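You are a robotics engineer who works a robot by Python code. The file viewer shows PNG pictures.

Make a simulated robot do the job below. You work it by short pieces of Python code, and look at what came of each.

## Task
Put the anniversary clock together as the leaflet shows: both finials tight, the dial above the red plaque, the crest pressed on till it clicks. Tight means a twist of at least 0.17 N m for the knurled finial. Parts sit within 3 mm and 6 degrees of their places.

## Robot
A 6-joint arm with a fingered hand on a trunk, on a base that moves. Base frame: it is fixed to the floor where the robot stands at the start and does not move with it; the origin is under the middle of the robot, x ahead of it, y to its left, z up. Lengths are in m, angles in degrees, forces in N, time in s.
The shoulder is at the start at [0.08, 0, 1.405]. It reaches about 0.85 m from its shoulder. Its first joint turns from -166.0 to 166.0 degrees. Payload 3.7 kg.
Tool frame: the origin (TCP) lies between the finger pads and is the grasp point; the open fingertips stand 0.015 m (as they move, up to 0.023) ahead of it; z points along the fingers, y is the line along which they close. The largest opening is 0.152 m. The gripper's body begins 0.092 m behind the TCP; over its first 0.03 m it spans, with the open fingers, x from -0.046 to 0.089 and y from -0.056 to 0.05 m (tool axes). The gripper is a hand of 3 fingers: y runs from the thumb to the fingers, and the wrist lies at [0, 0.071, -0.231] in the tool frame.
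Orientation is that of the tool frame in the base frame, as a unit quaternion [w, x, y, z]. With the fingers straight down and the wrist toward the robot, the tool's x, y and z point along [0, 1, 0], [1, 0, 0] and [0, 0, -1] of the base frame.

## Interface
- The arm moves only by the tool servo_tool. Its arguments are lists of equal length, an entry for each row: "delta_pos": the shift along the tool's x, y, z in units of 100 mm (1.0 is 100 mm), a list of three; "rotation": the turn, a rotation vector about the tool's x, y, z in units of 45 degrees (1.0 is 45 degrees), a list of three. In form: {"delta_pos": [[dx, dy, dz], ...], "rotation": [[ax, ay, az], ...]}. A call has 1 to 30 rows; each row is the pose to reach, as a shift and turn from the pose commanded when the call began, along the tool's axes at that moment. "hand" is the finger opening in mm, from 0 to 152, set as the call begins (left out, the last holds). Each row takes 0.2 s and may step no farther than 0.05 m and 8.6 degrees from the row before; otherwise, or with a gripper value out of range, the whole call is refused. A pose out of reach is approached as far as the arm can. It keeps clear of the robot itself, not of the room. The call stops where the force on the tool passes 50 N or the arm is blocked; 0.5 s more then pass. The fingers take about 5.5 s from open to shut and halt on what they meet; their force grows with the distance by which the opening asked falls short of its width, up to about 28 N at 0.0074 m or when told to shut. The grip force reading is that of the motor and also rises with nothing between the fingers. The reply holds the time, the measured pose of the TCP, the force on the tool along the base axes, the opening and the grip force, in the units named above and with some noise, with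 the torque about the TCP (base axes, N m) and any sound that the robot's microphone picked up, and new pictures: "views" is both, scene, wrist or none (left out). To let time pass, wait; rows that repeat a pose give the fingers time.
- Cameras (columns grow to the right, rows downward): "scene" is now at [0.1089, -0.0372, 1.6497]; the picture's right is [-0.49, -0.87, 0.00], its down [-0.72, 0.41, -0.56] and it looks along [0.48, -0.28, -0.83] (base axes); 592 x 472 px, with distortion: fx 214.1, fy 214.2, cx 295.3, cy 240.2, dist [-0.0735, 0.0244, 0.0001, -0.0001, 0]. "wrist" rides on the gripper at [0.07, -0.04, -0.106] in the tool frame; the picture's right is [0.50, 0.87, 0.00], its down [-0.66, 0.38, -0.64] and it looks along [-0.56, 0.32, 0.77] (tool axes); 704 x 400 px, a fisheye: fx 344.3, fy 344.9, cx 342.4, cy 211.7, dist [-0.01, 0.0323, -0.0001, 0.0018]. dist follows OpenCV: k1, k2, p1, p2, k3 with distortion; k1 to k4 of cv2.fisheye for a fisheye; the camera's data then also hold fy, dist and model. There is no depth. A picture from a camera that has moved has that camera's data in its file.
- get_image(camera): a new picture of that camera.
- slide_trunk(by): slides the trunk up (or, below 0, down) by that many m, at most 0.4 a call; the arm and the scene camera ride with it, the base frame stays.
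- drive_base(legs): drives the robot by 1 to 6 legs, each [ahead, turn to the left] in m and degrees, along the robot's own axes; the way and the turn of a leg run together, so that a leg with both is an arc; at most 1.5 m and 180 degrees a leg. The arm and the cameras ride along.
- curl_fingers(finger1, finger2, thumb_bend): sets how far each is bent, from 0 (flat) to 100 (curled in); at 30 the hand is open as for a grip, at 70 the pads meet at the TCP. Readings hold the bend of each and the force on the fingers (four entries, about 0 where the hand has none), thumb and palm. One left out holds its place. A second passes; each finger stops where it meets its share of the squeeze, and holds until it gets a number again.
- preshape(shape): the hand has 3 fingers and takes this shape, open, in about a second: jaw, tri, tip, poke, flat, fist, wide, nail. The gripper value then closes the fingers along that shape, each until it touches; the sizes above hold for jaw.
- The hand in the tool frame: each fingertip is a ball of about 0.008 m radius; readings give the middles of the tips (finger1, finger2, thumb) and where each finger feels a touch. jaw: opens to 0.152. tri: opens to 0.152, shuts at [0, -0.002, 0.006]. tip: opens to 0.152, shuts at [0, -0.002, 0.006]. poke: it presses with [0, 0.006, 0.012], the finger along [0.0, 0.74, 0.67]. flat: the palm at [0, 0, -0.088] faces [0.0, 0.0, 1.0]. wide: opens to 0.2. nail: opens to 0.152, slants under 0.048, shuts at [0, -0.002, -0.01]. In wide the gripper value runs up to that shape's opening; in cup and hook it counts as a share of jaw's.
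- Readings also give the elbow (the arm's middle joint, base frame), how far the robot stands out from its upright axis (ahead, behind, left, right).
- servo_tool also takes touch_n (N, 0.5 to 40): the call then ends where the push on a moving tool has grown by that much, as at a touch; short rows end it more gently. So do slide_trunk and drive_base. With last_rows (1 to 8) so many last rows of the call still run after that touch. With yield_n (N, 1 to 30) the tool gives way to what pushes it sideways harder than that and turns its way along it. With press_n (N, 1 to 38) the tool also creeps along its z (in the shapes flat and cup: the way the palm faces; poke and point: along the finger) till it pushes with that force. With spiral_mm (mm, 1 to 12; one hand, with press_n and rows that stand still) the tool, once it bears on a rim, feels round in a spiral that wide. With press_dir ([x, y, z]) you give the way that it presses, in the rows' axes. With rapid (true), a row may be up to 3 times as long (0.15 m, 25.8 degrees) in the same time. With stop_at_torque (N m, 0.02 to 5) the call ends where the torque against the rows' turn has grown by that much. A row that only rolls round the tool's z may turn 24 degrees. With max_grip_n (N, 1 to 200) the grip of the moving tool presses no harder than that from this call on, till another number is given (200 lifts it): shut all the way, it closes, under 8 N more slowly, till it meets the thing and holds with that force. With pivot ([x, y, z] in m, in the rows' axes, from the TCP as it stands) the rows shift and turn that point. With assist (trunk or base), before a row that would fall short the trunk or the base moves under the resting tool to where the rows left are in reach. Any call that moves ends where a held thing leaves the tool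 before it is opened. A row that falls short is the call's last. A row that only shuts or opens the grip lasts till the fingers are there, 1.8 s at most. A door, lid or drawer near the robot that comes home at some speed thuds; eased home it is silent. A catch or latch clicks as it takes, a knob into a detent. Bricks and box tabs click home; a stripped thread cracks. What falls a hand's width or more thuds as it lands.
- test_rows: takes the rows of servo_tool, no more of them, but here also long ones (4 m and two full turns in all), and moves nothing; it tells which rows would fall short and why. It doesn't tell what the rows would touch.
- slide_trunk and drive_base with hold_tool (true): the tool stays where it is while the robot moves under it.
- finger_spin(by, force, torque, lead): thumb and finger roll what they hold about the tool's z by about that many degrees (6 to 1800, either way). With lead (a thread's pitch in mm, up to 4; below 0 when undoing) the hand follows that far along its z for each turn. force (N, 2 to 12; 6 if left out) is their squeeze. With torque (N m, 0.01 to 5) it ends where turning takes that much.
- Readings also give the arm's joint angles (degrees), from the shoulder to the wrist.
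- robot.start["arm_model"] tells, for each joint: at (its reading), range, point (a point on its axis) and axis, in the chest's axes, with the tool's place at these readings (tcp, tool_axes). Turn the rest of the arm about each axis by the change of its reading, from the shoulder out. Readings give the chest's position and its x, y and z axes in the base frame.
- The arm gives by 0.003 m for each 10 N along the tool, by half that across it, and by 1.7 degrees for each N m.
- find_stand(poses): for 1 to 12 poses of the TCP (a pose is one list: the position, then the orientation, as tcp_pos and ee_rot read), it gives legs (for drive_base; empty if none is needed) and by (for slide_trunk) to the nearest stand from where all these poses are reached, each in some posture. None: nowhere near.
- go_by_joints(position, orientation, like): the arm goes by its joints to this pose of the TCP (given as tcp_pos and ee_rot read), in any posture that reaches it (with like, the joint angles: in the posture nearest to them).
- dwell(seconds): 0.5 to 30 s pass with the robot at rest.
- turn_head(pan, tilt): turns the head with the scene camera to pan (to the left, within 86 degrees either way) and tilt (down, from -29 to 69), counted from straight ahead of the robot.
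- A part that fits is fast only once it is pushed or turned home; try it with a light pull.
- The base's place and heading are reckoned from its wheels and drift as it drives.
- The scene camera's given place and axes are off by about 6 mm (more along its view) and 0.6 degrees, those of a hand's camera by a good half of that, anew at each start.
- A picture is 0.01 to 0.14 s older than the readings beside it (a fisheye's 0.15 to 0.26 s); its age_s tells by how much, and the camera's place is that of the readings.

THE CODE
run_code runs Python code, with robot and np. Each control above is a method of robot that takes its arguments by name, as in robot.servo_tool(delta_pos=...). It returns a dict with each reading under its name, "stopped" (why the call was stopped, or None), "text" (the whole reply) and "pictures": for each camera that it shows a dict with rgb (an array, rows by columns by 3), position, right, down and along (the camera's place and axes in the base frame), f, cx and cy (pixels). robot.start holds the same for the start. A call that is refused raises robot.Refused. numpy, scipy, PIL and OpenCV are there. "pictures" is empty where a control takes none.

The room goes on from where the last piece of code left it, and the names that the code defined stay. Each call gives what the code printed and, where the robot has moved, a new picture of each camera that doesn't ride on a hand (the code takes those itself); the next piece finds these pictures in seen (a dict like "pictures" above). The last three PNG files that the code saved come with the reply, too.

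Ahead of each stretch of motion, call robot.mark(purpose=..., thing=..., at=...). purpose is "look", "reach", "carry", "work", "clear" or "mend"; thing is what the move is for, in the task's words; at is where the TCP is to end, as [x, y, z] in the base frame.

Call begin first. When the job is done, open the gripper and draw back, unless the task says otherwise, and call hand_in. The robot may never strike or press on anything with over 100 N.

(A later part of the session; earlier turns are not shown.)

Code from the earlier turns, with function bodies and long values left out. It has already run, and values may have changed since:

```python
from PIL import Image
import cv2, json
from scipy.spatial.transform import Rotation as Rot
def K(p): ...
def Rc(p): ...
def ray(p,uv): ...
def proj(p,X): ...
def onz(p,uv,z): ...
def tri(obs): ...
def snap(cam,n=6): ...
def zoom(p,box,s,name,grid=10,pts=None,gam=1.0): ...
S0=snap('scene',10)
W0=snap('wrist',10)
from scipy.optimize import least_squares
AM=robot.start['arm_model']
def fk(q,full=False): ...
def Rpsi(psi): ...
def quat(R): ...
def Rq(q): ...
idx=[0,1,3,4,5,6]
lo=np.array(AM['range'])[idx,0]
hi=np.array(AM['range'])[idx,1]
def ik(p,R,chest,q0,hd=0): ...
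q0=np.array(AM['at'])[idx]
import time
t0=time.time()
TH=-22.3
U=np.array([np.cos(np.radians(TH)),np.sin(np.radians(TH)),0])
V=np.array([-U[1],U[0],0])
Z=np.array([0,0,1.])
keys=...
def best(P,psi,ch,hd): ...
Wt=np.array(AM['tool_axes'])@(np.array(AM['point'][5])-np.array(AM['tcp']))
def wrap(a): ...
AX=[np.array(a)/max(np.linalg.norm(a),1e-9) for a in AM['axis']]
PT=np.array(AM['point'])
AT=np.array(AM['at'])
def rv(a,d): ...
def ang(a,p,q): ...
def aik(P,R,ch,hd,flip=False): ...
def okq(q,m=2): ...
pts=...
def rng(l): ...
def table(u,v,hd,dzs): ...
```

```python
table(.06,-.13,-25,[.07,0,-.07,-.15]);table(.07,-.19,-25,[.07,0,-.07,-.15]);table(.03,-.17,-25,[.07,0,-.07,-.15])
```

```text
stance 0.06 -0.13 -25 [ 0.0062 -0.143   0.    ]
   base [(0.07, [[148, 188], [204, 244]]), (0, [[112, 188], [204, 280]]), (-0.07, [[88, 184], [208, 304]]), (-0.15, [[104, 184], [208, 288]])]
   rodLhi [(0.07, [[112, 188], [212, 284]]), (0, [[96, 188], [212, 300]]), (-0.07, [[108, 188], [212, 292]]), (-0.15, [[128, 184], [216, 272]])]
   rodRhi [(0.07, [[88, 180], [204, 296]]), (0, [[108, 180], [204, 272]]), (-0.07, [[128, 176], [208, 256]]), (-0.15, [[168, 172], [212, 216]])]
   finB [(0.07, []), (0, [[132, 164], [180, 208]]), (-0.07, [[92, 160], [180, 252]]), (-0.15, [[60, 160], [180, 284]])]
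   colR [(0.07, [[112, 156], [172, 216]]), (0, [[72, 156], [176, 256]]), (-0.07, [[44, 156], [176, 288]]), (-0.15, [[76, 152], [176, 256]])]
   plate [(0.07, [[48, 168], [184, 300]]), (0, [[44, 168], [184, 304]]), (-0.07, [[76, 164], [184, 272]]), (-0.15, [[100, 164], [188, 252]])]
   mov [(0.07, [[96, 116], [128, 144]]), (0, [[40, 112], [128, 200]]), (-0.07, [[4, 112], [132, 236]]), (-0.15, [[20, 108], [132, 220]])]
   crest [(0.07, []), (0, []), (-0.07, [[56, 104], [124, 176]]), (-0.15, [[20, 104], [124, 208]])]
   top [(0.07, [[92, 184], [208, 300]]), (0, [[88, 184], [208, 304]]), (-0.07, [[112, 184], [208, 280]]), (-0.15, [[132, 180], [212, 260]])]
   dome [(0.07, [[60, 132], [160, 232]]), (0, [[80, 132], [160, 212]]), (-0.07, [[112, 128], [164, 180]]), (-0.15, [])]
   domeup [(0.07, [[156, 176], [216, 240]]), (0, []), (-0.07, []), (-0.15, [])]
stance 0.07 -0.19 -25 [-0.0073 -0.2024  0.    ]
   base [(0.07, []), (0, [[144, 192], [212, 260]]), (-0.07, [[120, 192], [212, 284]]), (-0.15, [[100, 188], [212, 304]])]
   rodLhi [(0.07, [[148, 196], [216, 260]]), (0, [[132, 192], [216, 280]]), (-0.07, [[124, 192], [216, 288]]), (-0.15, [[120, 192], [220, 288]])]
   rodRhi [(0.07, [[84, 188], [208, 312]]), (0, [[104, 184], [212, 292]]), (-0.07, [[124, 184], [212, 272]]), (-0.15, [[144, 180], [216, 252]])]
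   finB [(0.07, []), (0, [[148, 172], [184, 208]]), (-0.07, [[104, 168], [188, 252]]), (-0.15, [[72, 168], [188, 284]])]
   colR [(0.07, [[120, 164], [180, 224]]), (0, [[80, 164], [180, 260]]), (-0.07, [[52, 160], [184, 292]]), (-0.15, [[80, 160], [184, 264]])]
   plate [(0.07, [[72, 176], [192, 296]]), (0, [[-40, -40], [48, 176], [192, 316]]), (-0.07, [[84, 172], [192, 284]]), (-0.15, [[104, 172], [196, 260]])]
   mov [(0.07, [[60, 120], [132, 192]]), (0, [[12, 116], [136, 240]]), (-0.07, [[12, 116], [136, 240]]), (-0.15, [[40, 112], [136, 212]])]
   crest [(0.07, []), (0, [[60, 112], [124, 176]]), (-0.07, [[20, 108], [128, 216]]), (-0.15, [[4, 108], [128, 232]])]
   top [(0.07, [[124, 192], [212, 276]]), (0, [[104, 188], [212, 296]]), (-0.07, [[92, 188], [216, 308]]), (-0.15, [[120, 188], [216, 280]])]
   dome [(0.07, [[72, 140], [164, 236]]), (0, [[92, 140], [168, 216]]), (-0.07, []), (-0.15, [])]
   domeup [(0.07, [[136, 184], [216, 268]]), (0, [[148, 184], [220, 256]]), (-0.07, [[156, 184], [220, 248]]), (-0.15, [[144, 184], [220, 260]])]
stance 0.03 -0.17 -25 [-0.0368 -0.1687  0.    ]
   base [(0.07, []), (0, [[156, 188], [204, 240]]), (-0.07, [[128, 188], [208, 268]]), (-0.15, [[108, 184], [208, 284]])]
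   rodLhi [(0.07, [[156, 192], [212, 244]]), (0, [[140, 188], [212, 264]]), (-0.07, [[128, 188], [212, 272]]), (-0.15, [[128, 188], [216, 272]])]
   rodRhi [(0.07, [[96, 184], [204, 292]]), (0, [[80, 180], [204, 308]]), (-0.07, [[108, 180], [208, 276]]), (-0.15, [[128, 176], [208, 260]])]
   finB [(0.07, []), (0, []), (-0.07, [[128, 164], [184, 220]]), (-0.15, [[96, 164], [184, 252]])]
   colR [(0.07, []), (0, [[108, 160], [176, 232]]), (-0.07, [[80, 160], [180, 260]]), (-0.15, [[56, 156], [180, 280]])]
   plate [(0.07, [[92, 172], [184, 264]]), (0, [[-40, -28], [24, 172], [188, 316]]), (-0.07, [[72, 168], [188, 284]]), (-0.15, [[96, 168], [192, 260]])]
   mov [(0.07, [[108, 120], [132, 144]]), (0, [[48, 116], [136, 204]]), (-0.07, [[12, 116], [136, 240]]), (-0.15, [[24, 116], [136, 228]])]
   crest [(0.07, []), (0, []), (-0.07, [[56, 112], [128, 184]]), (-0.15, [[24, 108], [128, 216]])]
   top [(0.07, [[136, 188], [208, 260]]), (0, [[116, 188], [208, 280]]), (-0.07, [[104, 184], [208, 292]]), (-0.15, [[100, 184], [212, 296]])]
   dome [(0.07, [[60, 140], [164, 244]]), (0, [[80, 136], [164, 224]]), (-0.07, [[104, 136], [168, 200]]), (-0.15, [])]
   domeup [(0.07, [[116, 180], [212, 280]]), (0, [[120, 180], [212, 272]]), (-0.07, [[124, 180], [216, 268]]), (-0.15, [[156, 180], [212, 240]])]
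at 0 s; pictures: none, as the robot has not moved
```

```python
rs=[robot.get_image(camera='wrist') for i in range(5)]
print(rs[0].keys());print([r['pictures']['wrist']['position'] for r in rs]); print(np.std([r['pictures']['wrist']['rgb'].astype(float) for r in rs],0).mean())
for z in(1.0,1.03,1.06,1.09):print(z,proj(S0,[.465,-.4285,z]),onz(S0,(229,173.5),z)@np.c_[U,V],onz(S0,(324.5,172),z)@np.c_[U,V])
print(onz(S0,[(236.5,235.8),(322,234)],.79)@np.c_[U,V])
from scipy.spatial.transform import Slerp
from scipy.interpolate import PchipInterpolator
class St: pass
st=St();st.r=robot.start;st.p=np.array(st.r['tcp_pos']);st.R=Rq(st.r['ee_rot'])
def rows(poses):
    return dict(delta_pos=[(st.R.T@(p-st.p)*10).tolist() for p,R in poses],rotation=[(np.degrees(Rot.from_matrix(st.R.T@R).as_rotvec())/45).tolist() for p,R in poses])
def path(wps,v=.03,w=7.,nmin=1):
    P=[st.p]+[np.array(p,float) for p,R in wps];Rs=[st.R]+[Rpsi(R) if np.isscalar(R) else R for p,R in wps]
    d=[max(np.linalg.norm(P[i+1]-P[i])/v,np.degrees(Rot.from_matrix(Rs[i].T@Rs[i+1]).magnitude())/w,1e-3) for i in range(len(wps))]
    s=np.r_[0,np.cumsum(d)];f=PchipInterpolator(s,np.array(P));sl=Slerp(s,Rot.from_matrix(Rs))
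    n=max(int(np.ceil(s[-1]+(1 if s[-1]>2 else 0))),nmin)
    k=np.ones(n)
    if n>2:k[0]=k[-1]=.5
    t=np.minimum(np.cumsum(k)/k.sum()*s[-1],s[-1])
    return [(f(x),sl(x).as_matrix()) for x in t]
def psi_of(R): return np.degrees(np.arctan2(R[1,1],R[0,1]))
def show(r):
    R=Rq(r['ee_rot'])
    print('t',r['time_s'],'stop:',r['stopped'],'tcp',r['tcp_pos'],'psi %.1f'%psi_of(R),'tilt',np.degrees(R[:2,2]).round(2),'F',r['contact_force'],'T',r['torque'],'w',r['gripper_width'],'g',r['gripper_force'],'q',r['joint angles'],'chest',r['chest position'],{k:r[k] for k in r if k not in robot.start})
def run(poses,**kw):
    r=robot.servo_tool(**rows(poses),**kw);st.r=r
    if r['stopped'] or any(k in kw for k in('press_n','yield_n')): st.p=np.array(r['tcp_pos']);st.R=Rq(r['ee_rot'])
    else: st.p,st.R=poses[-1]
    show(r);return r
def go(wps,v=.03,w=7.,nmin=1,hold=0,**kw):
    ps=path(wps,v,w,nmin);return run(ps+[ps[-1]]*hold,**kw)
def test(wps,**k): print(robot.test_rows(**rows(path(wps,**k)))['text'])
test([([.55,.1,1.02],15),([.55,-.05,1.02],40),([.56,-.17,1.03],60)])
for p,R in path([([.55,.1,1.02],15),([.55,-.05,1.02],40),([.56,-.17,1.03],60)]):print(p,aik(p,R,np.array(st.r['chest position']),0))
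```

```text
dict_keys(['stopped', 'text', 'taken', 'pictures'])
[array([0.5087, 0.3331, 1.1539]), array([0.5087, 0.3331, 1.1539]), array([0.5087, 0.3331, 1.1539]), array([0.5087, 0.3331, 1.1539]), array([0.5087, 0.3331, 1.1539])]
3.1477571132934616
1.0 [337.5312 226.353 ] [0.963  0.2111] [ 0.917  -0.2364]
1.03 [338.8641 221.4258] [0.9239 0.2016] [ 0.8799 -0.2252]
1.06 [340.2779 216.1875] [0.8847 0.1922] [ 0.8429 -0.2139]
1.09 [341.7796 210.6091] [0.8456 0.1828] [ 0.8058 -0.2027]
[[ 0.7513  0.215 ]
 [ 0.71   -0.2053]]
would fall short: row 2, 3, 4, 5, 6, 7, 8, 9, 10, 11, 12, 13, 14, 15, 16 (row 2: joint 3, 5 at its end (1 is at the shoulder); short by 0.03 m and 3.0 degrees; the last pose is in reach with the trunk moved by 0.05 m; with assist the robot looks for a place from which the rows are in reach)
fingertips at the last pose, as now bent (base frame): [[0.514, -0.098, 1.021], [0.64, -0.171, 1.023], [0.514, -0.243, 1.021]]
[0.5515 0.25   1.0456] None
[0.551  0.2215 1.038 ] [ -22.8219   63.3654   29.8754   16.122  -130.5641   25.2002]
[0.5507 0.1928 1.0313] [ -20.5106   58.9156   38.1569   13.042  -135.6073   20.0425]
[0.5503 0.1641 1.0257] [ -18.1189   55.7178   43.832     9.0091 -139.088    13.5795]
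[0.5501 0.1353 1.0218] [ -15.6489   53.2295   48.2618    4.1999 -141.6942    6.1412]
[0.55   0.1064 1.0201] [ -13.1045   51.2889   51.9363   -1.27   -143.6583   -2.1117]
[0.55   0.0774 1.02  ] [ -10.7008   49.6556   55.3291   -8.9125 -144.8463  -13.5844]
[0.55   0.0482 1.02  ] [  -8.2793   48.2048   58.339   -17.0877 -144.7817  -26.0436]
[0.55   0.0189 1.02  ] [  -5.7818   46.9416   60.9433  -24.6282 -143.523   -38.0698]
[ 0.55   -0.0103  1.02  ] [  -3.2125   45.8566   63.1683  -31.0162 -141.2328  -49.1438]
[ 0.55   -0.0395  1.02  ] [  -0.5771   44.9463   65.0269  -36.03   -138.1147  -59.0451]
[ 0.5504 -0.0686  1.0204] [   2.1206   44.3035   66.414   -39.671  -134.3638  -67.7617]
[ 0.5521 -0.0976  1.0221] [   4.8686   44.1915   67.0331  -42.0758 -130.1198  -75.4242]
[ 0.5549 -0.1266  1.0249] [   7.6457   44.5278   66.976   -43.4468 -125.5214  -82.2372]
[ 0.5582 -0.1555  1.0282] [  10.4389   45.2107   66.3391  -43.9695 -120.6641  -88.3844]
[ 0.56 -0.17  1.03] [  11.8395   45.652    65.8293  -43.9631 -118.1575  -91.2595]
at 0 s; pictures: scene
```

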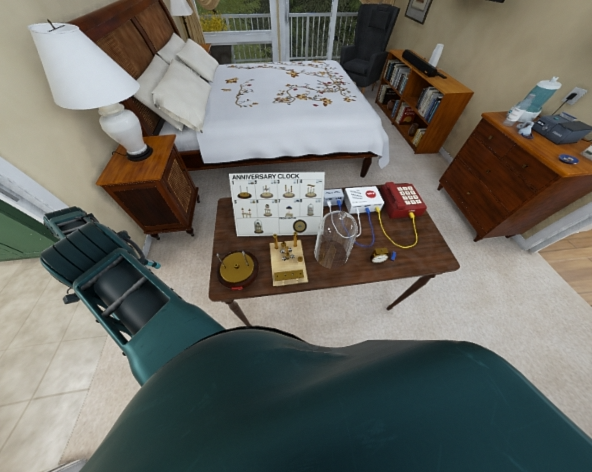

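```python
def chest():
    return np.array(st.r['chest position']),np.array(st.r['chest axes']).T
def ikn(P,R,flip=False):
    c,A=chest();R=Rpsi(R) if np.isscalar(R) else R
    return aik(A.T@(np.array(P)-c),A.T@R,np.zeros(3),0,flip)
def fkn(x):
    q=np.zeros(7);q[idx]=x;c,A=chest();p,R,P=fk(q,True);return c+A@p,A@R,[c+A@x for x in P]
P1=[.565,-.17,1.02]
q1=ikn(P1,68);print(q1);qa=np.array(st.r['joint angles'])[idx]
for t in np.linspace(0,1,8):
    p,R,P=fkn(qa+(q1-qa)*t);print(p,p@U,R[:,2])
for b,hd in[((0,0),0),((0,0),-43),((0,0),-86),((.005,-.07),-86),((.01,-.14),-86),((.01,-.14),-35)]:
    print(b,hd,[aik(P,Rpsi(psi),np.array([b[0],b[1],1.407])+rv(Z,hd)@[.012,0,0],hd) for P,psi in [(P1,68),([.5385,-.2,.97],110),([.5385,-.24,.96],140)]])
```

```text
[  11.4354   44.6977   66.6265  -43.3032 -112.858   -96.4214]
[0.5435 0.2641 1.0533] 0.4026595272805502 [ 0.0207  0.0058 -0.9998]
[0.5977 0.2216 1.0392] 0.46889975304151854 [ 0.1414  0.0941 -0.9855]
[0.6362 0.1693 1.03  ] 0.5243354995056588 [ 0.2183  0.1541 -0.9637]
[0.6575 0.1087 1.0234] 0.5670670094314701 [ 0.2511  0.1832 -0.9505]
[0.661  0.0415 1.0185] 0.5958132264171778 [ 0.2431  0.1794 -0.9533]
[ 0.6466 -0.0297  1.0154] 0.6095003603406675 [ 0.1976  0.143  -0.9698]
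[ 0.6144 -0.1016  1.0153] 0.6070140949091593 [ 0.1163  0.0793 -0.9901]
[ 0.5651 -0.17    1.0199] 0.5872906167457533 [-0.0001  0.0001 -1.    ]
(0, 0) 0 [array([  11.5992,   44.2834,   66.4586,  -43.3465, -112.6485,  -96.4813]), array([  17.1864,   29.4129,   83.7667,  -30.9693,  -87.181 , -133.1028]), array([  25.8258,   27.9961,   84.072 ,   -9.6116,  -73.5732, -166.4347])]
(0, 0) -43 [array([ -37.7406,   47.1663,   60.758 ,  -42.3037, -114.666 ,  -89.4464]), array([ -33.2905,   30.8593,   81.2813,  -33.6965,  -90.0201, -126.5738]), array([ -24.9009,   27.8819,   84.2839,  -14.1951,  -75.1686, -159.0476])]
(0, 0) -86 [array([-83.7487,  66.8935,  18.8379, -37.3403, -99.1998, -72.0045]), array([ -80.1967,   40.5839,   63.5853,  -35.0596,  -85.322 , -118.7892]), array([ -72.7605,   36.248 ,   69.5913,  -17.5422,  -70.1001, -152.4544])]
(0.005, -0.07) -86 [array([ -90.6255,   63.2395,   27.1718,  -36.4805, -107.0675,  -69.2441]), array([ -88.0848,   39.0588,   66.6676,  -37.2631,  -91.0775, -113.5534]), array([ -80.8629,   33.1627,   75.4497,  -21.9264,  -75.3246, -145.8064])]
(0.01, -0.14) -86 [None, array([ -96.0492,   39.5799,   65.7892,  -39.04  ,  -95.5404, -107.2907]), array([ -89.3527,   32.0619,   77.5879,  -26.2543,  -79.5484, -138.7399])]
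(0.01, -0.14) -35 [array([ -44.0742,   44.4396,   66.4137,  -42.4421, -125.977 ,  -80.2125]), array([ -41.9611,   27.3917,   87.5463,  -39.3815, -101.3981, -115.9597]), array([ -33.9361,   21.4557,   95.2699,  -23.717 ,  -84.5489, -145.6953])]
at 0 s; pictures: none, as the robot has not moved
```

```python
robot.mark(purpose='reach',thing='pendulum',at=[.5385,-.244,.885])
def jgo(P,R,q=None):
    R=Rpsi(R) if np.isscalar(R) else R
    q=ikn(P,R) if q is None else q
    l=np.zeros(7);l[idx]=q
    r=robot.go_by_joints(position=[float(x) for x in P],orientation=quat(R),like=l.tolist());st.r=r;st.p=np.array(P,float);st.R=R;show(r);return r
r=jgo(P1,68);print(r['text'])
def wsnap(n=8):
    p=snap('wrist',n);p['r']={k:v for k,v in st.r.items() if k!='pictures'};p['cp']=st.p.copy();p['cR']=st.R.copy();return p
W1=wsnap();zoom(W1,(0,0,704,400),2,'a.png',0)
for w,r in((W0,robot.start),(W1,W1['r'])):
    R=Rq(r['ee_rot']);print(R.T@(w['position']-r['tcp_pos']),Rc(w)@R)
```

```text
t 3.6 stop: None tcp [0.5644, -0.1699, 1.0211] psi 68.1 tilt [0.27 0.18] F [0.7, -0.4, -0.3] T [-0.01, -0.02, 0.01] w 0.1519 g 0.1 q [11.8, 43.0, 0.0, 71.2, -43.7, -114.3, -98.4] chest [0.0119, -0.0017, 1.4073] {}
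time_s: 3.6
tcp_pos: [0.5644, -0.1699, 1.0211]
ee_rot: [0.002, 0.19, 0.982, 0.002]
contact_force: [0.7, -0.4, -0.3]
torque: [-0.01, -0.02, 0.01]
gripper_width: 0.1519
gripper_force: 0.1
shape: jaw
bend: [30.0, 30.0, 30.0]
finger forces: [0.0, 0.0, 0.1, 0.1, 0.0, 0.0]
fingertips: [[0.0738, 0.0415, 0.0062], [-0.0732, 0.042, 0.0055], [0.0008, -0.0838, 0.0059]]
joint angles: [11.8, 43.0, 0.0, 71.2, -43.7, -114.3, -98.4]
elbow: [0.3334, -0.0532, 1.1772]
trunk travel left (down, up): [-0.766, 0.074]
robot x, y, heading: [-0.0022, -0.0055, 0.0]
stands out: [0.659, 0.268, 0.304, 0.304]
chest position: [0.0119, -0.0017, 1.4073]
chest axes: [[1.0, 0.0, -0.0082], [0.0, 1.0, 0.0005], [0.0082, -0.0005, 1.0]]
head pan, tilt: [-29.5, 55.6]
[ 0.0692 -0.042  -0.1045] [[ 0.5001  0.866  -0.0025]
 [-0.663   0.381  -0.6444]
 [-0.5571  0.3239  0.7647]]
[ 0.0687 -0.0409 -0.1045] [[ 0.4996  0.8663  0.0008]
 [-0.6644  0.3838 -0.6413]
 [-0.5559  0.3198  0.7673]]
at 4 s; pictures: scene, a.png
```

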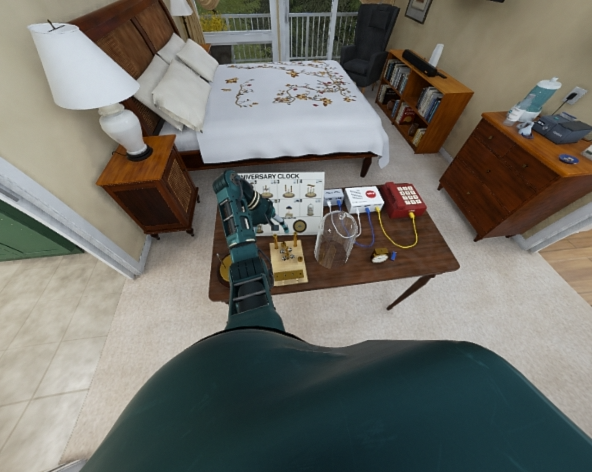

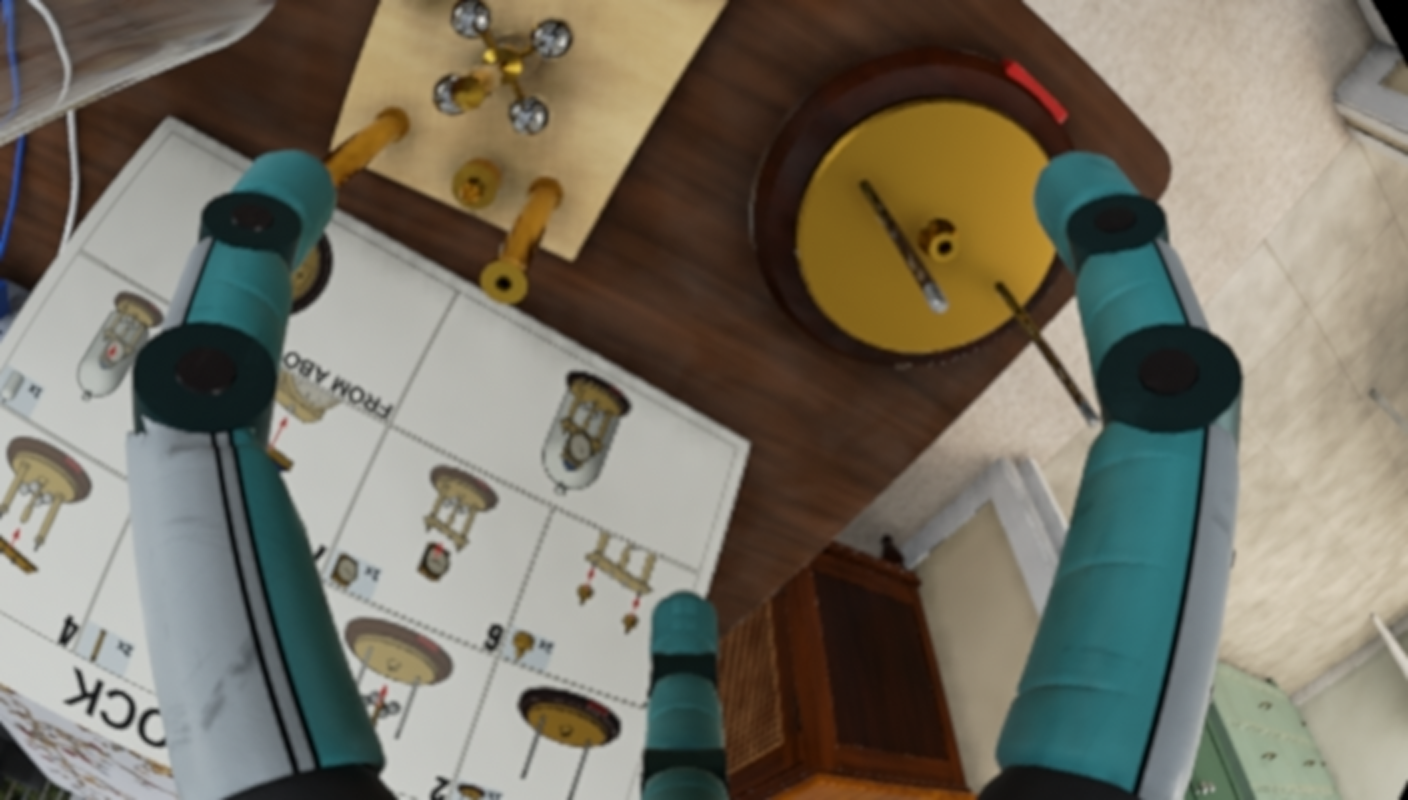

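```python
def rect(p,o,ex,ey,nx,ny,res,name=None,gam=1.):
    xs,ys=np.meshgrid(np.arange(nx),np.arange(ny))
    X=o+xs.reshape(-1,1)*res*ex+ys.reshape(-1,1)*res*ey
    uv=proj(p,X).astype(np.float32).reshape(ny,nx,2)
    a=cv2.remap(p['rgb'],uv[...,0],uv[...,1],cv2.INTER_CUBIC);a=(255*(a/255.)**gam).astype(np.uint8)
    if name:Image.fromarray(a).save(name)
    return a
BL=onz(W1,(375,221),.793);BR=onz(W1,(85,58),.793);print(BL,BR,np.linalg.norm(BL-BR))
ex=(BR-BL)/np.linalg.norm(BR-BL);bk=np.cross(Z,ex);up=Z*np.cos(np.radians(25))+bk*np.sin(np.radians(25))
rect(W1,BL+up*.30,ex,-up,1500,1070,.00028,'a.png')
zoom(W1,(150,0,320,160),7,'b.png');zoom(W1,(390,40,560,220),6,'c.png')
```

```text
[ 0.7723 -0.0986  0.793 ] [ 0.5797 -0.4603  0.793 ] 0.40977854815779674
at 4 s; pictures: a.png, b.png, c.png
```

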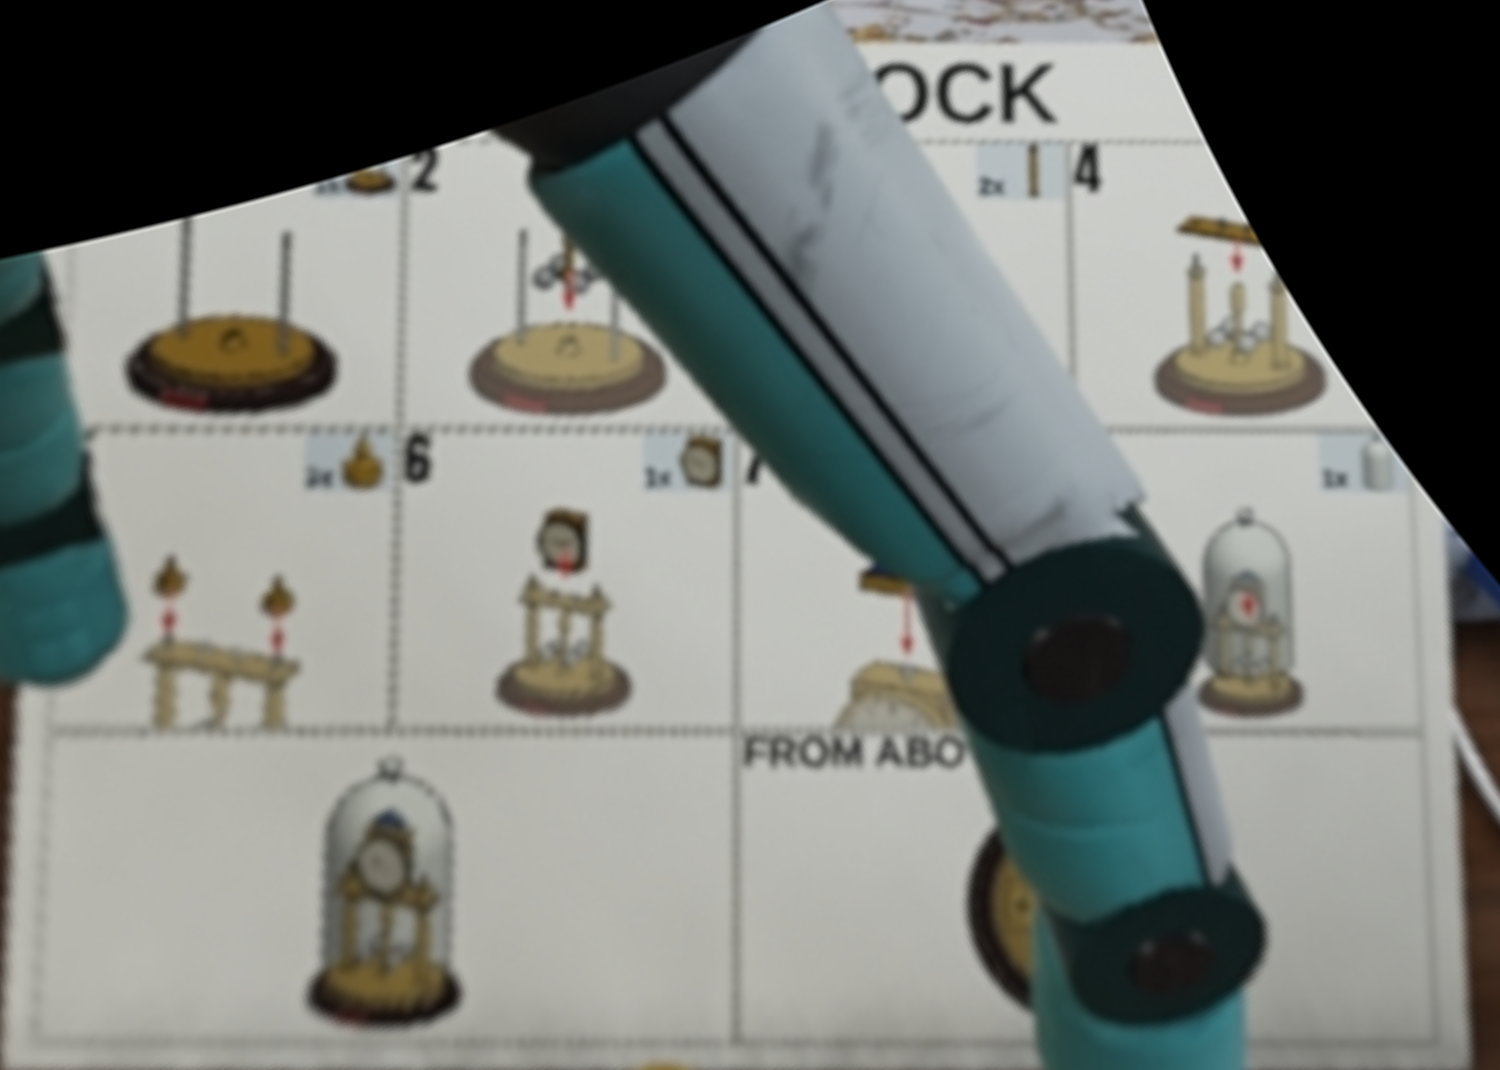

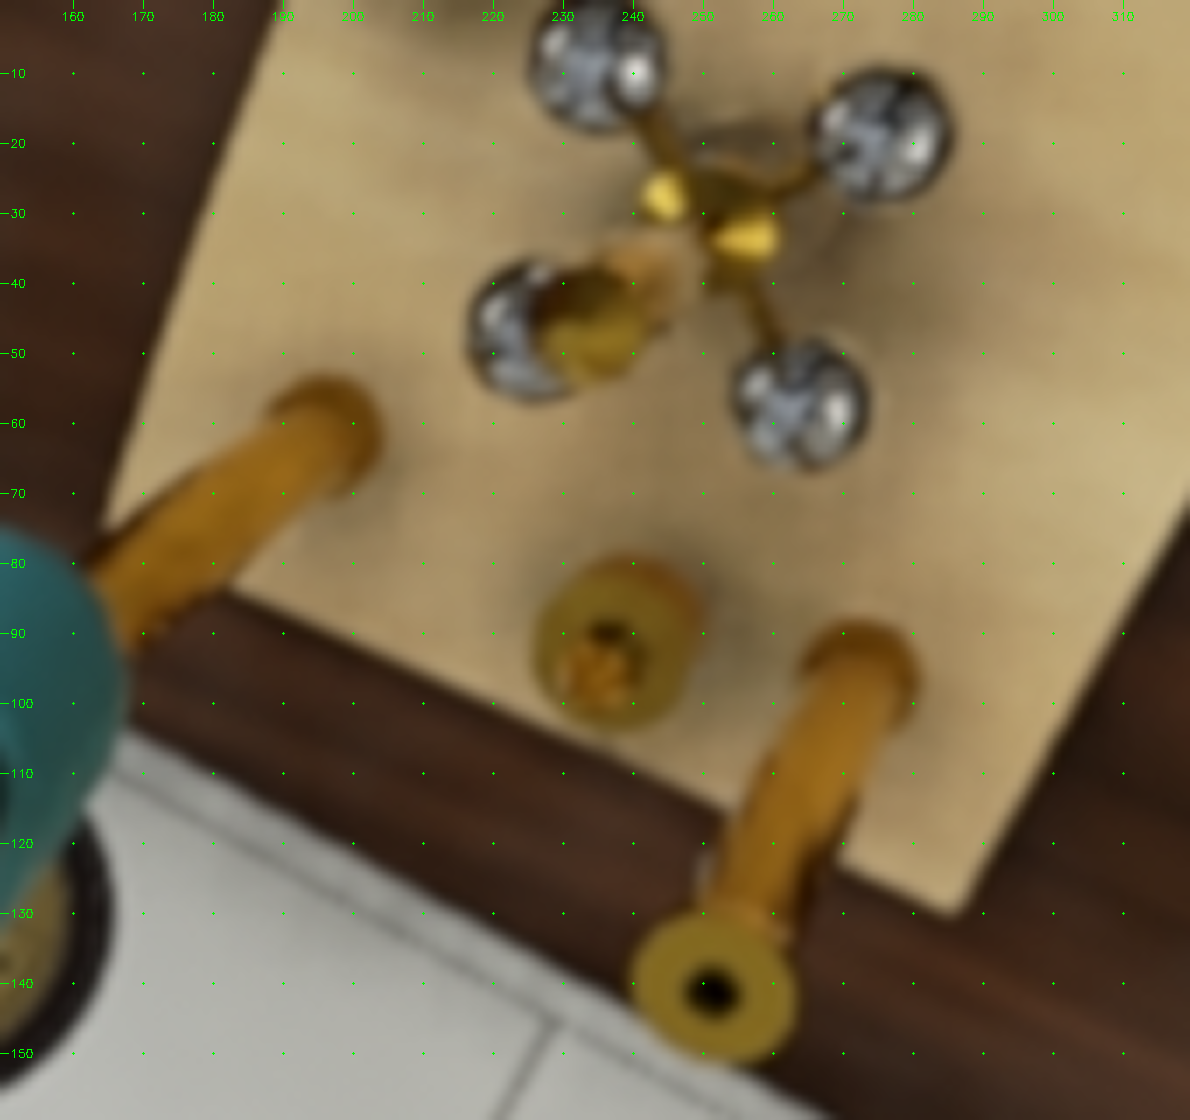

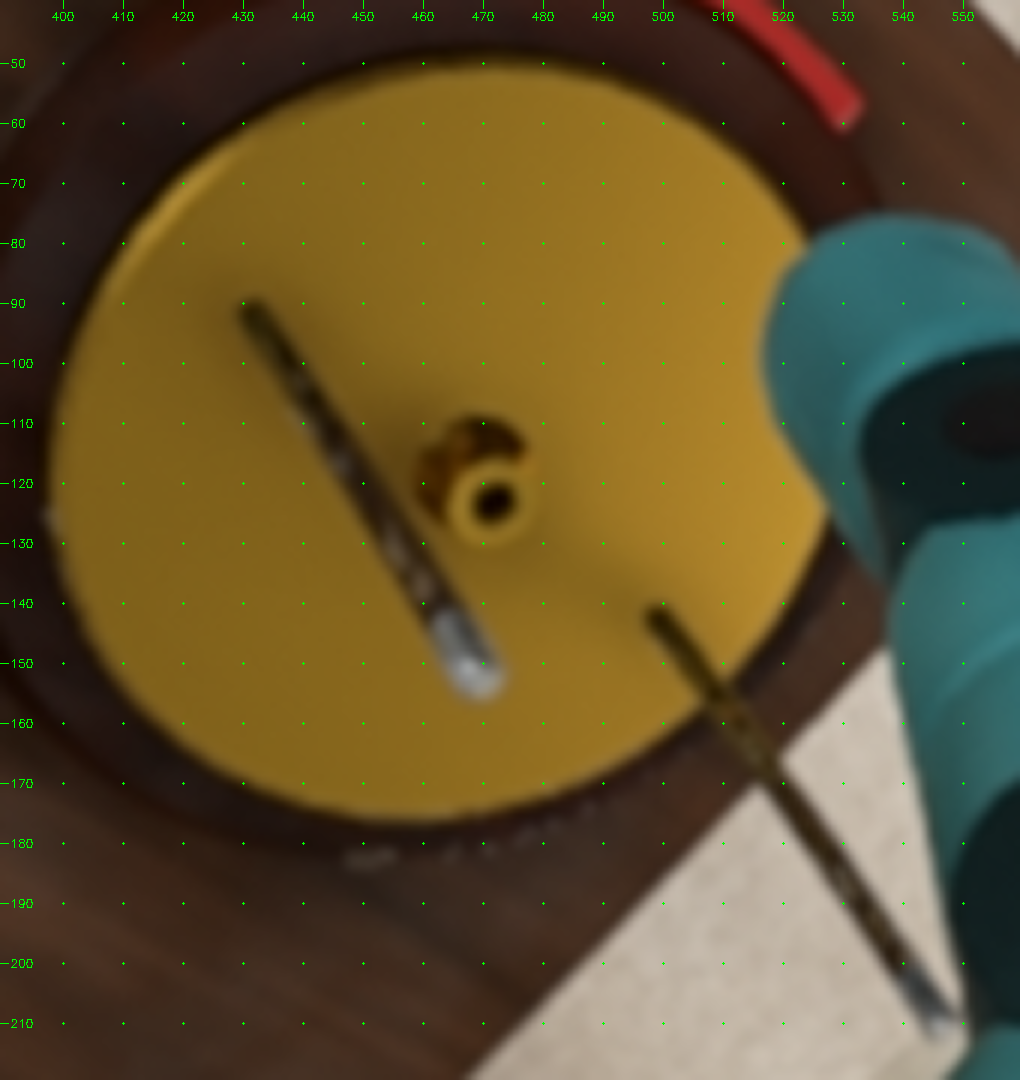

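```python
r=go([([.535,-.205,.975],120)],hand=80)
print(r['fingertips'],r['bend'])
W2=wsnap();zoom(W2,(0,0,704,400),2,'a.png',0)
R=Rq(r['ee_rot']);print(R.T@(W2['position']-r['tcp_pos']),st.R.T@(W2['position']-st.p),Rc(W2)@R)
```

```text
t 5.9 stop: None tcp [0.5349, -0.204, 0.9746] psi 120.0 tilt [-0.08 -0.14] F [-0.1, 0.4, 0.4] T [0.03, 0.02, -0.01] w 0.0793 g 0.1 q [19.2, 27.0, 0.0, 90.9, -25.0, -85.6, -144.5] chest [0.012, -0.0017, 1.4073] {"joints allow a turn about the tool's z of": [70.0, -20.0]}
[[0.0412, 0.0244, 0.0069], [-0.041, 0.0239, 0.0056], [-0.0003, -0.0483, 0.0062]] [49.0, 49.0, 49.0]
[ 0.0711 -0.0419 -0.1059] [ 0.0704 -0.0409 -0.1057] [[ 0.5002  0.8659 -0.0021]
 [-0.6636  0.3818 -0.6433]
 [-0.5562  0.3232  0.7656]]
at 6 s; pictures: scene, a.png
```

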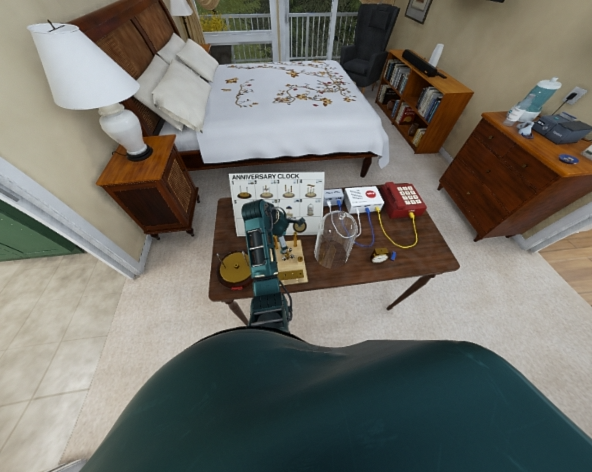

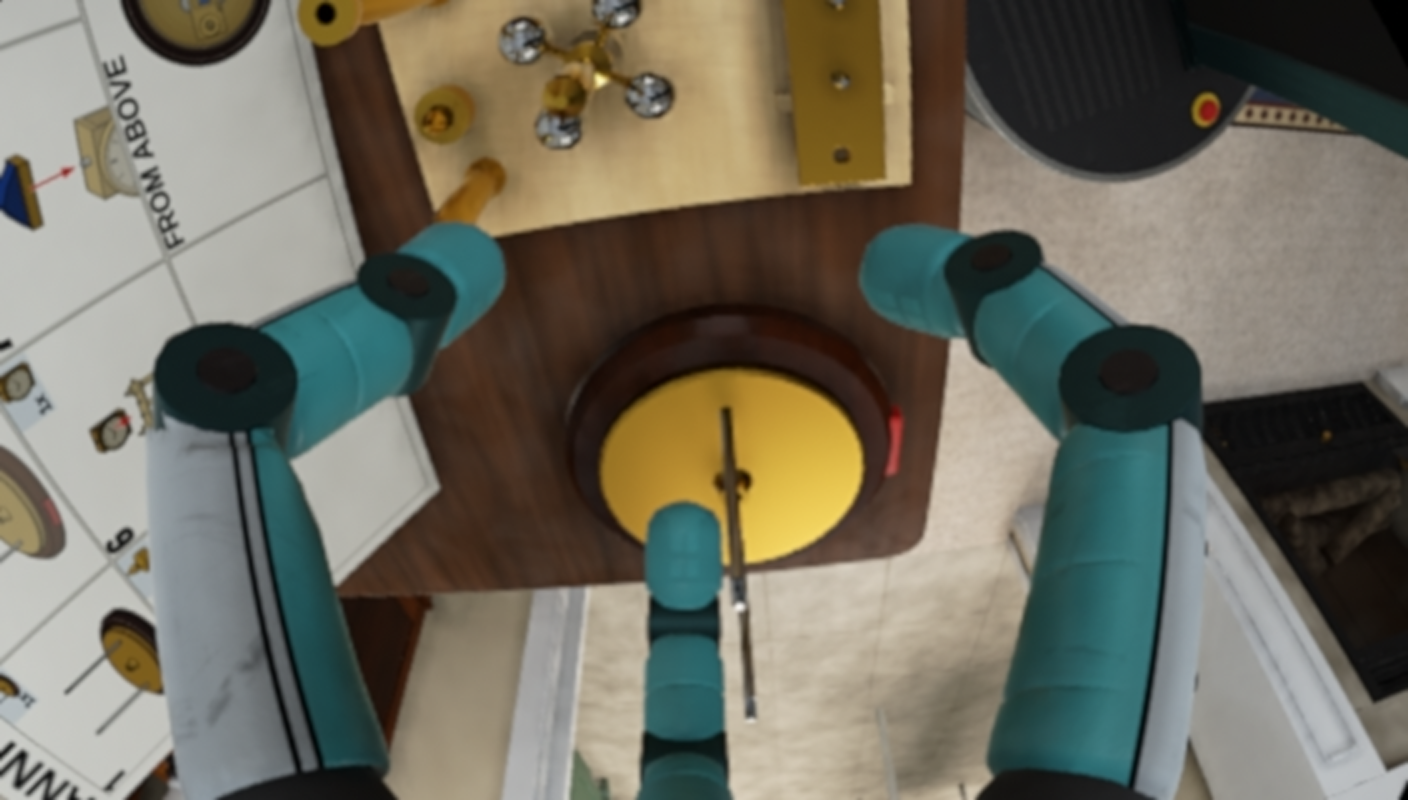

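```python
CT=dict(W2);CT.update(position=np.array([.07,-.041,-.1055]),right=np.array([.5,.866,-.001]),down=np.array([-.6637,.3822,-.643]),along=np.array([-.5564,.3223,.7659]))
def onplane(p,uv,n,c):
    d=ray(p,uv);o=p['position'];n=np.array(n,float);return o+d*(c-n@o)/(n@d)
for n,uv,x in[('open knuckle',(103,185),.011),('open dip',(126,109),.009),('80 knuckle',(113,185),.011),('80 dip',(204,141),.009),('80 prox',(135,385),0),('kn edge',(77,187),.011),('dip edge',(180,137),.009)]:print(n,onplane(CT,uv,[1,0,0],x))
print(proj(CT,r['fingertips']),proj(CT,W1['r']['fingertips']))
zoom(W2,(130,0,470,130),4,'a.png');zoom(W2,(280,140,460,380),4,'b.png')
```

```text
open knuckle [ 0.011  -0.0691 -0.052 ]
open dip [ 0.009  -0.0817 -0.0182]
80 knuckle [ 0.011  -0.0671 -0.0507]
80 dip [ 0.009  -0.0543 -0.017 ]
80 prox [-0.     -0.0458 -0.0869]
kn edge [ 0.011  -0.074  -0.0558]
dip edge [ 0.009  -0.0613 -0.0202]
[[453.9859 136.9619]
 [343.5861 266.8006]
 [231.3585 136.9339]] [[537.9555  97.1818]
 [342.6785 308.7854]
 [149.7701  98.6271]]
at 6 s; pictures: a.png, b.png
```

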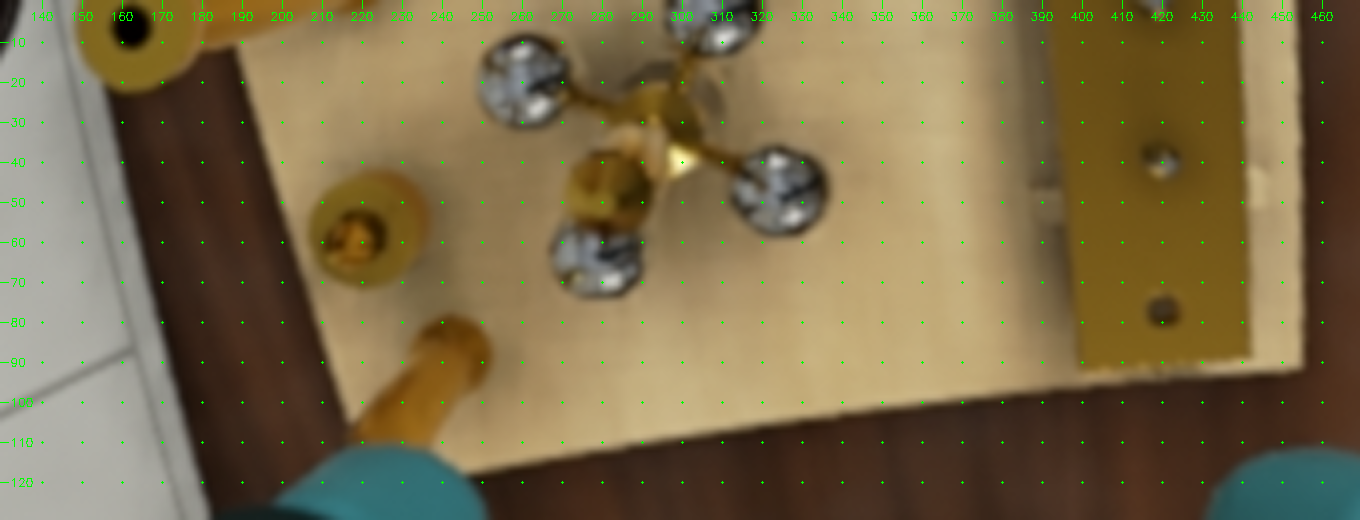

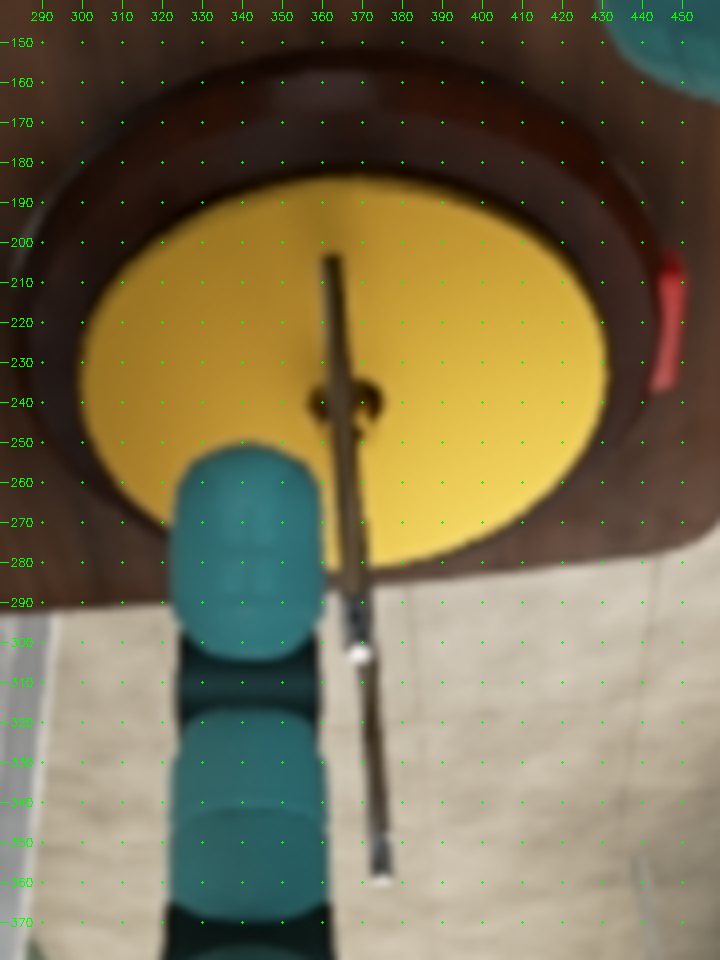

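```python
OB={'cup':[(W0,(266.8,259)),(W1,(471.7,123.1))],
'rodLt':[(W0,(284.5,308)),(W1,(546.5,210.5)),(W2,(374.7,359.7))],
'rodRt':[(W0,(231.5,331)),(W1,(469.7,152.6)),(W2,(369.2,303))],
'rodLb':[(W0,(292.5,238)),(W1,(499,142.3))],
'rodRb':[(W0,(245.5,265.5)),(W1,(431.5,91.8)),(W2,(362.1,204.5))],
'colLt':[(W0,(232.5,352)),(W1,(251.4,141.3))],
'colRt':[(W0,(205.3,362.5)),(W2,(162.2,6.3))],
'pendt':[(W0,(194,339)),(W1,(234.5,46)),(W2,(281.6,47.5))],
'ball1':[(W1,(275.5,19)),(W2,(324.2,47.3))],
'ball2':[(W1,(264,57.4)),(W2,(279,63)),(W0,(212.3,314.8))],
'ball3':[(W1,(226.3,46.7)),(W2,(261,19.8))],
'finBt':[(W1,(234.5,96)),(W2,(217.5,59.7))],
'finBs':[(W1,(237,92.6)),(W2,(220.3,58))],
'phole':[(W0,(175,269.8)),(W2,(420.4,77.2))],
'trayFL':[(W0,(168.5,245.5)),(W2,(455.3,91.8))],
'leafBL':[(W1,(375,221)),(W2,(219.5,244))]}
for k,o in OB.items():print(k,*tri(o))
S2=snap('scene',10)
def circ(c,r,n=40): a=np.linspace(0,2*np.pi,n,endpoint=False);return np.array(c)+r*np.c_[np.cos(a),np.sin(a),0*a]
c=np.array([.465,-.4285,.79])
pts=np.vstack([circ(c,.074),circ(c+[0,0,.18],.074)])
zoom(W1,(0,0,200,120),6,'a.png',pts=proj(W1,pts));zoom(S2,(295,200,370,280),12,'b.png',pts=proj(S2,pts))
```

```text
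cup [ 0.6019 -0.0358  0.8261] [1.3, 1.3]
rodLt [0.6218 0.0103 0.931 ] [1.8, 0.7, 1.6]
rodRt [ 0.5822 -0.0812  0.9316] [1.8, 0.7, 1.1]
rodLb [0.6216 0.0101 0.8136] [1.8, 1.8]
rodRb [ 0.5824 -0.0813  0.8144] [2.3, 1.2, 1.1]
colLt [ 0.6181 -0.2353  0.8895] [1.7, 1.7]
colRt [ 0.5839 -0.3171  0.8914] [1.6, 1.6]
pendt [ 0.5465 -0.2538  0.8783] [0.8, 1.3, 1.2]
ball1 [ 0.534  -0.2325  0.8232] [0.2, 0.2]
ball2 [ 0.5681 -0.2401  0.8254] [1.0, 1.1, 2.0]
ball3 [ 0.5617 -0.2757  0.8234] [0.3, 0.3]
finBt [ 0.6129 -0.2699  0.8147] [0.4, 0.4]
finBs [ 0.6126 -0.2694  0.8075] [0.2, 0.2]
phole [ 0.4781 -0.1699  0.8069] [2.3, 2.3]
trayFL [ 0.4539 -0.1358  0.7894] [1.8, 1.8]
leafBL [ 0.7717 -0.0987  0.7937] [0.0, 0.0]
at 6 s; pictures: a.png, b.png
```

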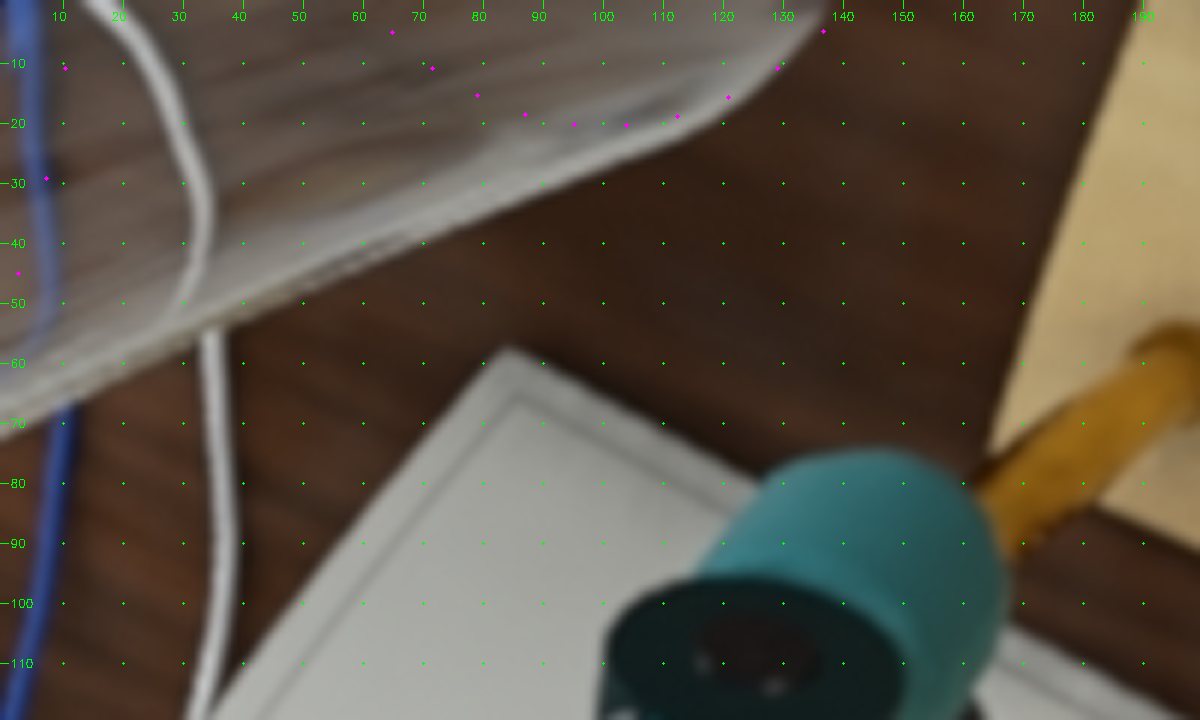

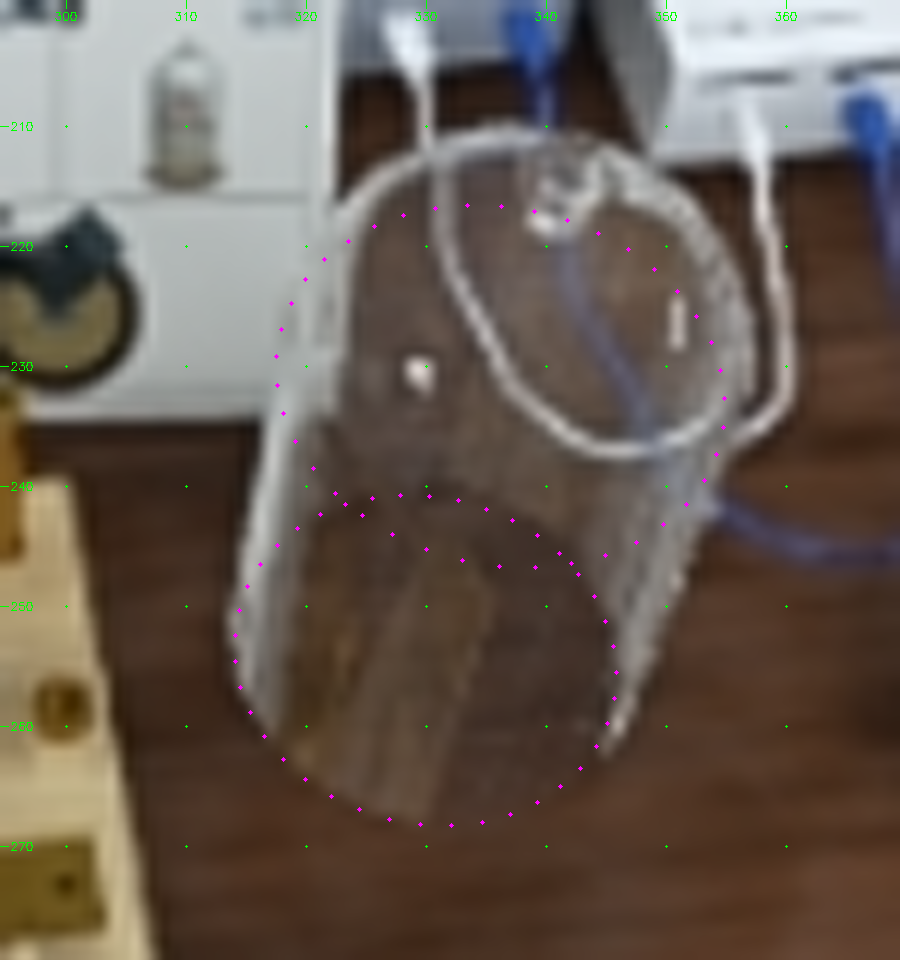

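```python
robot.mark(purpose='reach',thing='pendulum',at=[.5465,-.254,.872])
r=robot.drive_base(legs=[[0,-85],[.14,0],[0,52]],hold_tool=True);st.r=r;show(r);print(r['text'])
W3=wsnap();zoom(W3,(0,0,704,400),2,'a.png',0)
R=Rq(r['ee_rot']);print(R.T@(W3['position']-r['tcp_pos']),st.R.T@(W3['position']-st.p),Rc(W3)@R)
```

```text
t 28.7 stop: None tcp [0.5343, -0.1942, 0.975] psi 120.7 tilt [-0.17  0.19] F [-0.6, 0.1, 0.1] T [0.04, -0.01, 0.04] w 0.0797 g 0.1 q [-36.8, 24.1, 0.0, 95.3, -35.9, -98.1, -127.0] chest [0.0154, -0.1351, 1.4059] {}
time_s: 28.7
tcp_pos: [0.5343, -0.1942, 0.975]
ee_rot: [-0.001, -0.265, 0.964, 0.002]
contact_force: [-0.6, 0.1, 0.1]
torque: [0.04, -0.01, 0.04]
gripper_width: 0.0797
gripper_force: 0.1
shape: jaw
bend: [49.0, 49.0, 49.0]
finger forces: [0.0, 0.0, 0.0, 0.0, 0.0, 0.0]
fingertips: [[0.0412, 0.0244, 0.0069], [-0.041, 0.0239, 0.0056], [0.0001, -0.049, 0.0061]]
joint angles: [-36.8, 24.1, 0.0, 95.3, -35.9, -98.1, -127.0]
elbow: [0.2552, -0.1573, 1.108]
trunk travel left (down, up): [-0.766, 0.074]
robot x, y, heading: [0.0163, -0.1345, -30.7]
stands out: [0.553, 0.268, 0.307, 0.304]
chest position: [0.0154, -0.1351, 1.4059]
chest axes: [[0.8571, -0.5152, 0.0], [0.5152, 0.8571, 0.0], [0.0001, 0.0, 1.0]]
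head pan, tilt: [-29.5, 55.6]
[ 0.0723 -0.0422 -0.1048] [ 0.0668 -0.0339 -0.1047] [[ 0.5003  0.8659  0.0013]
 [-0.6615  0.3832 -0.6446]
 [-0.5586  0.3216  0.7645]]
at 29 s; pictures: scene, a.png
```

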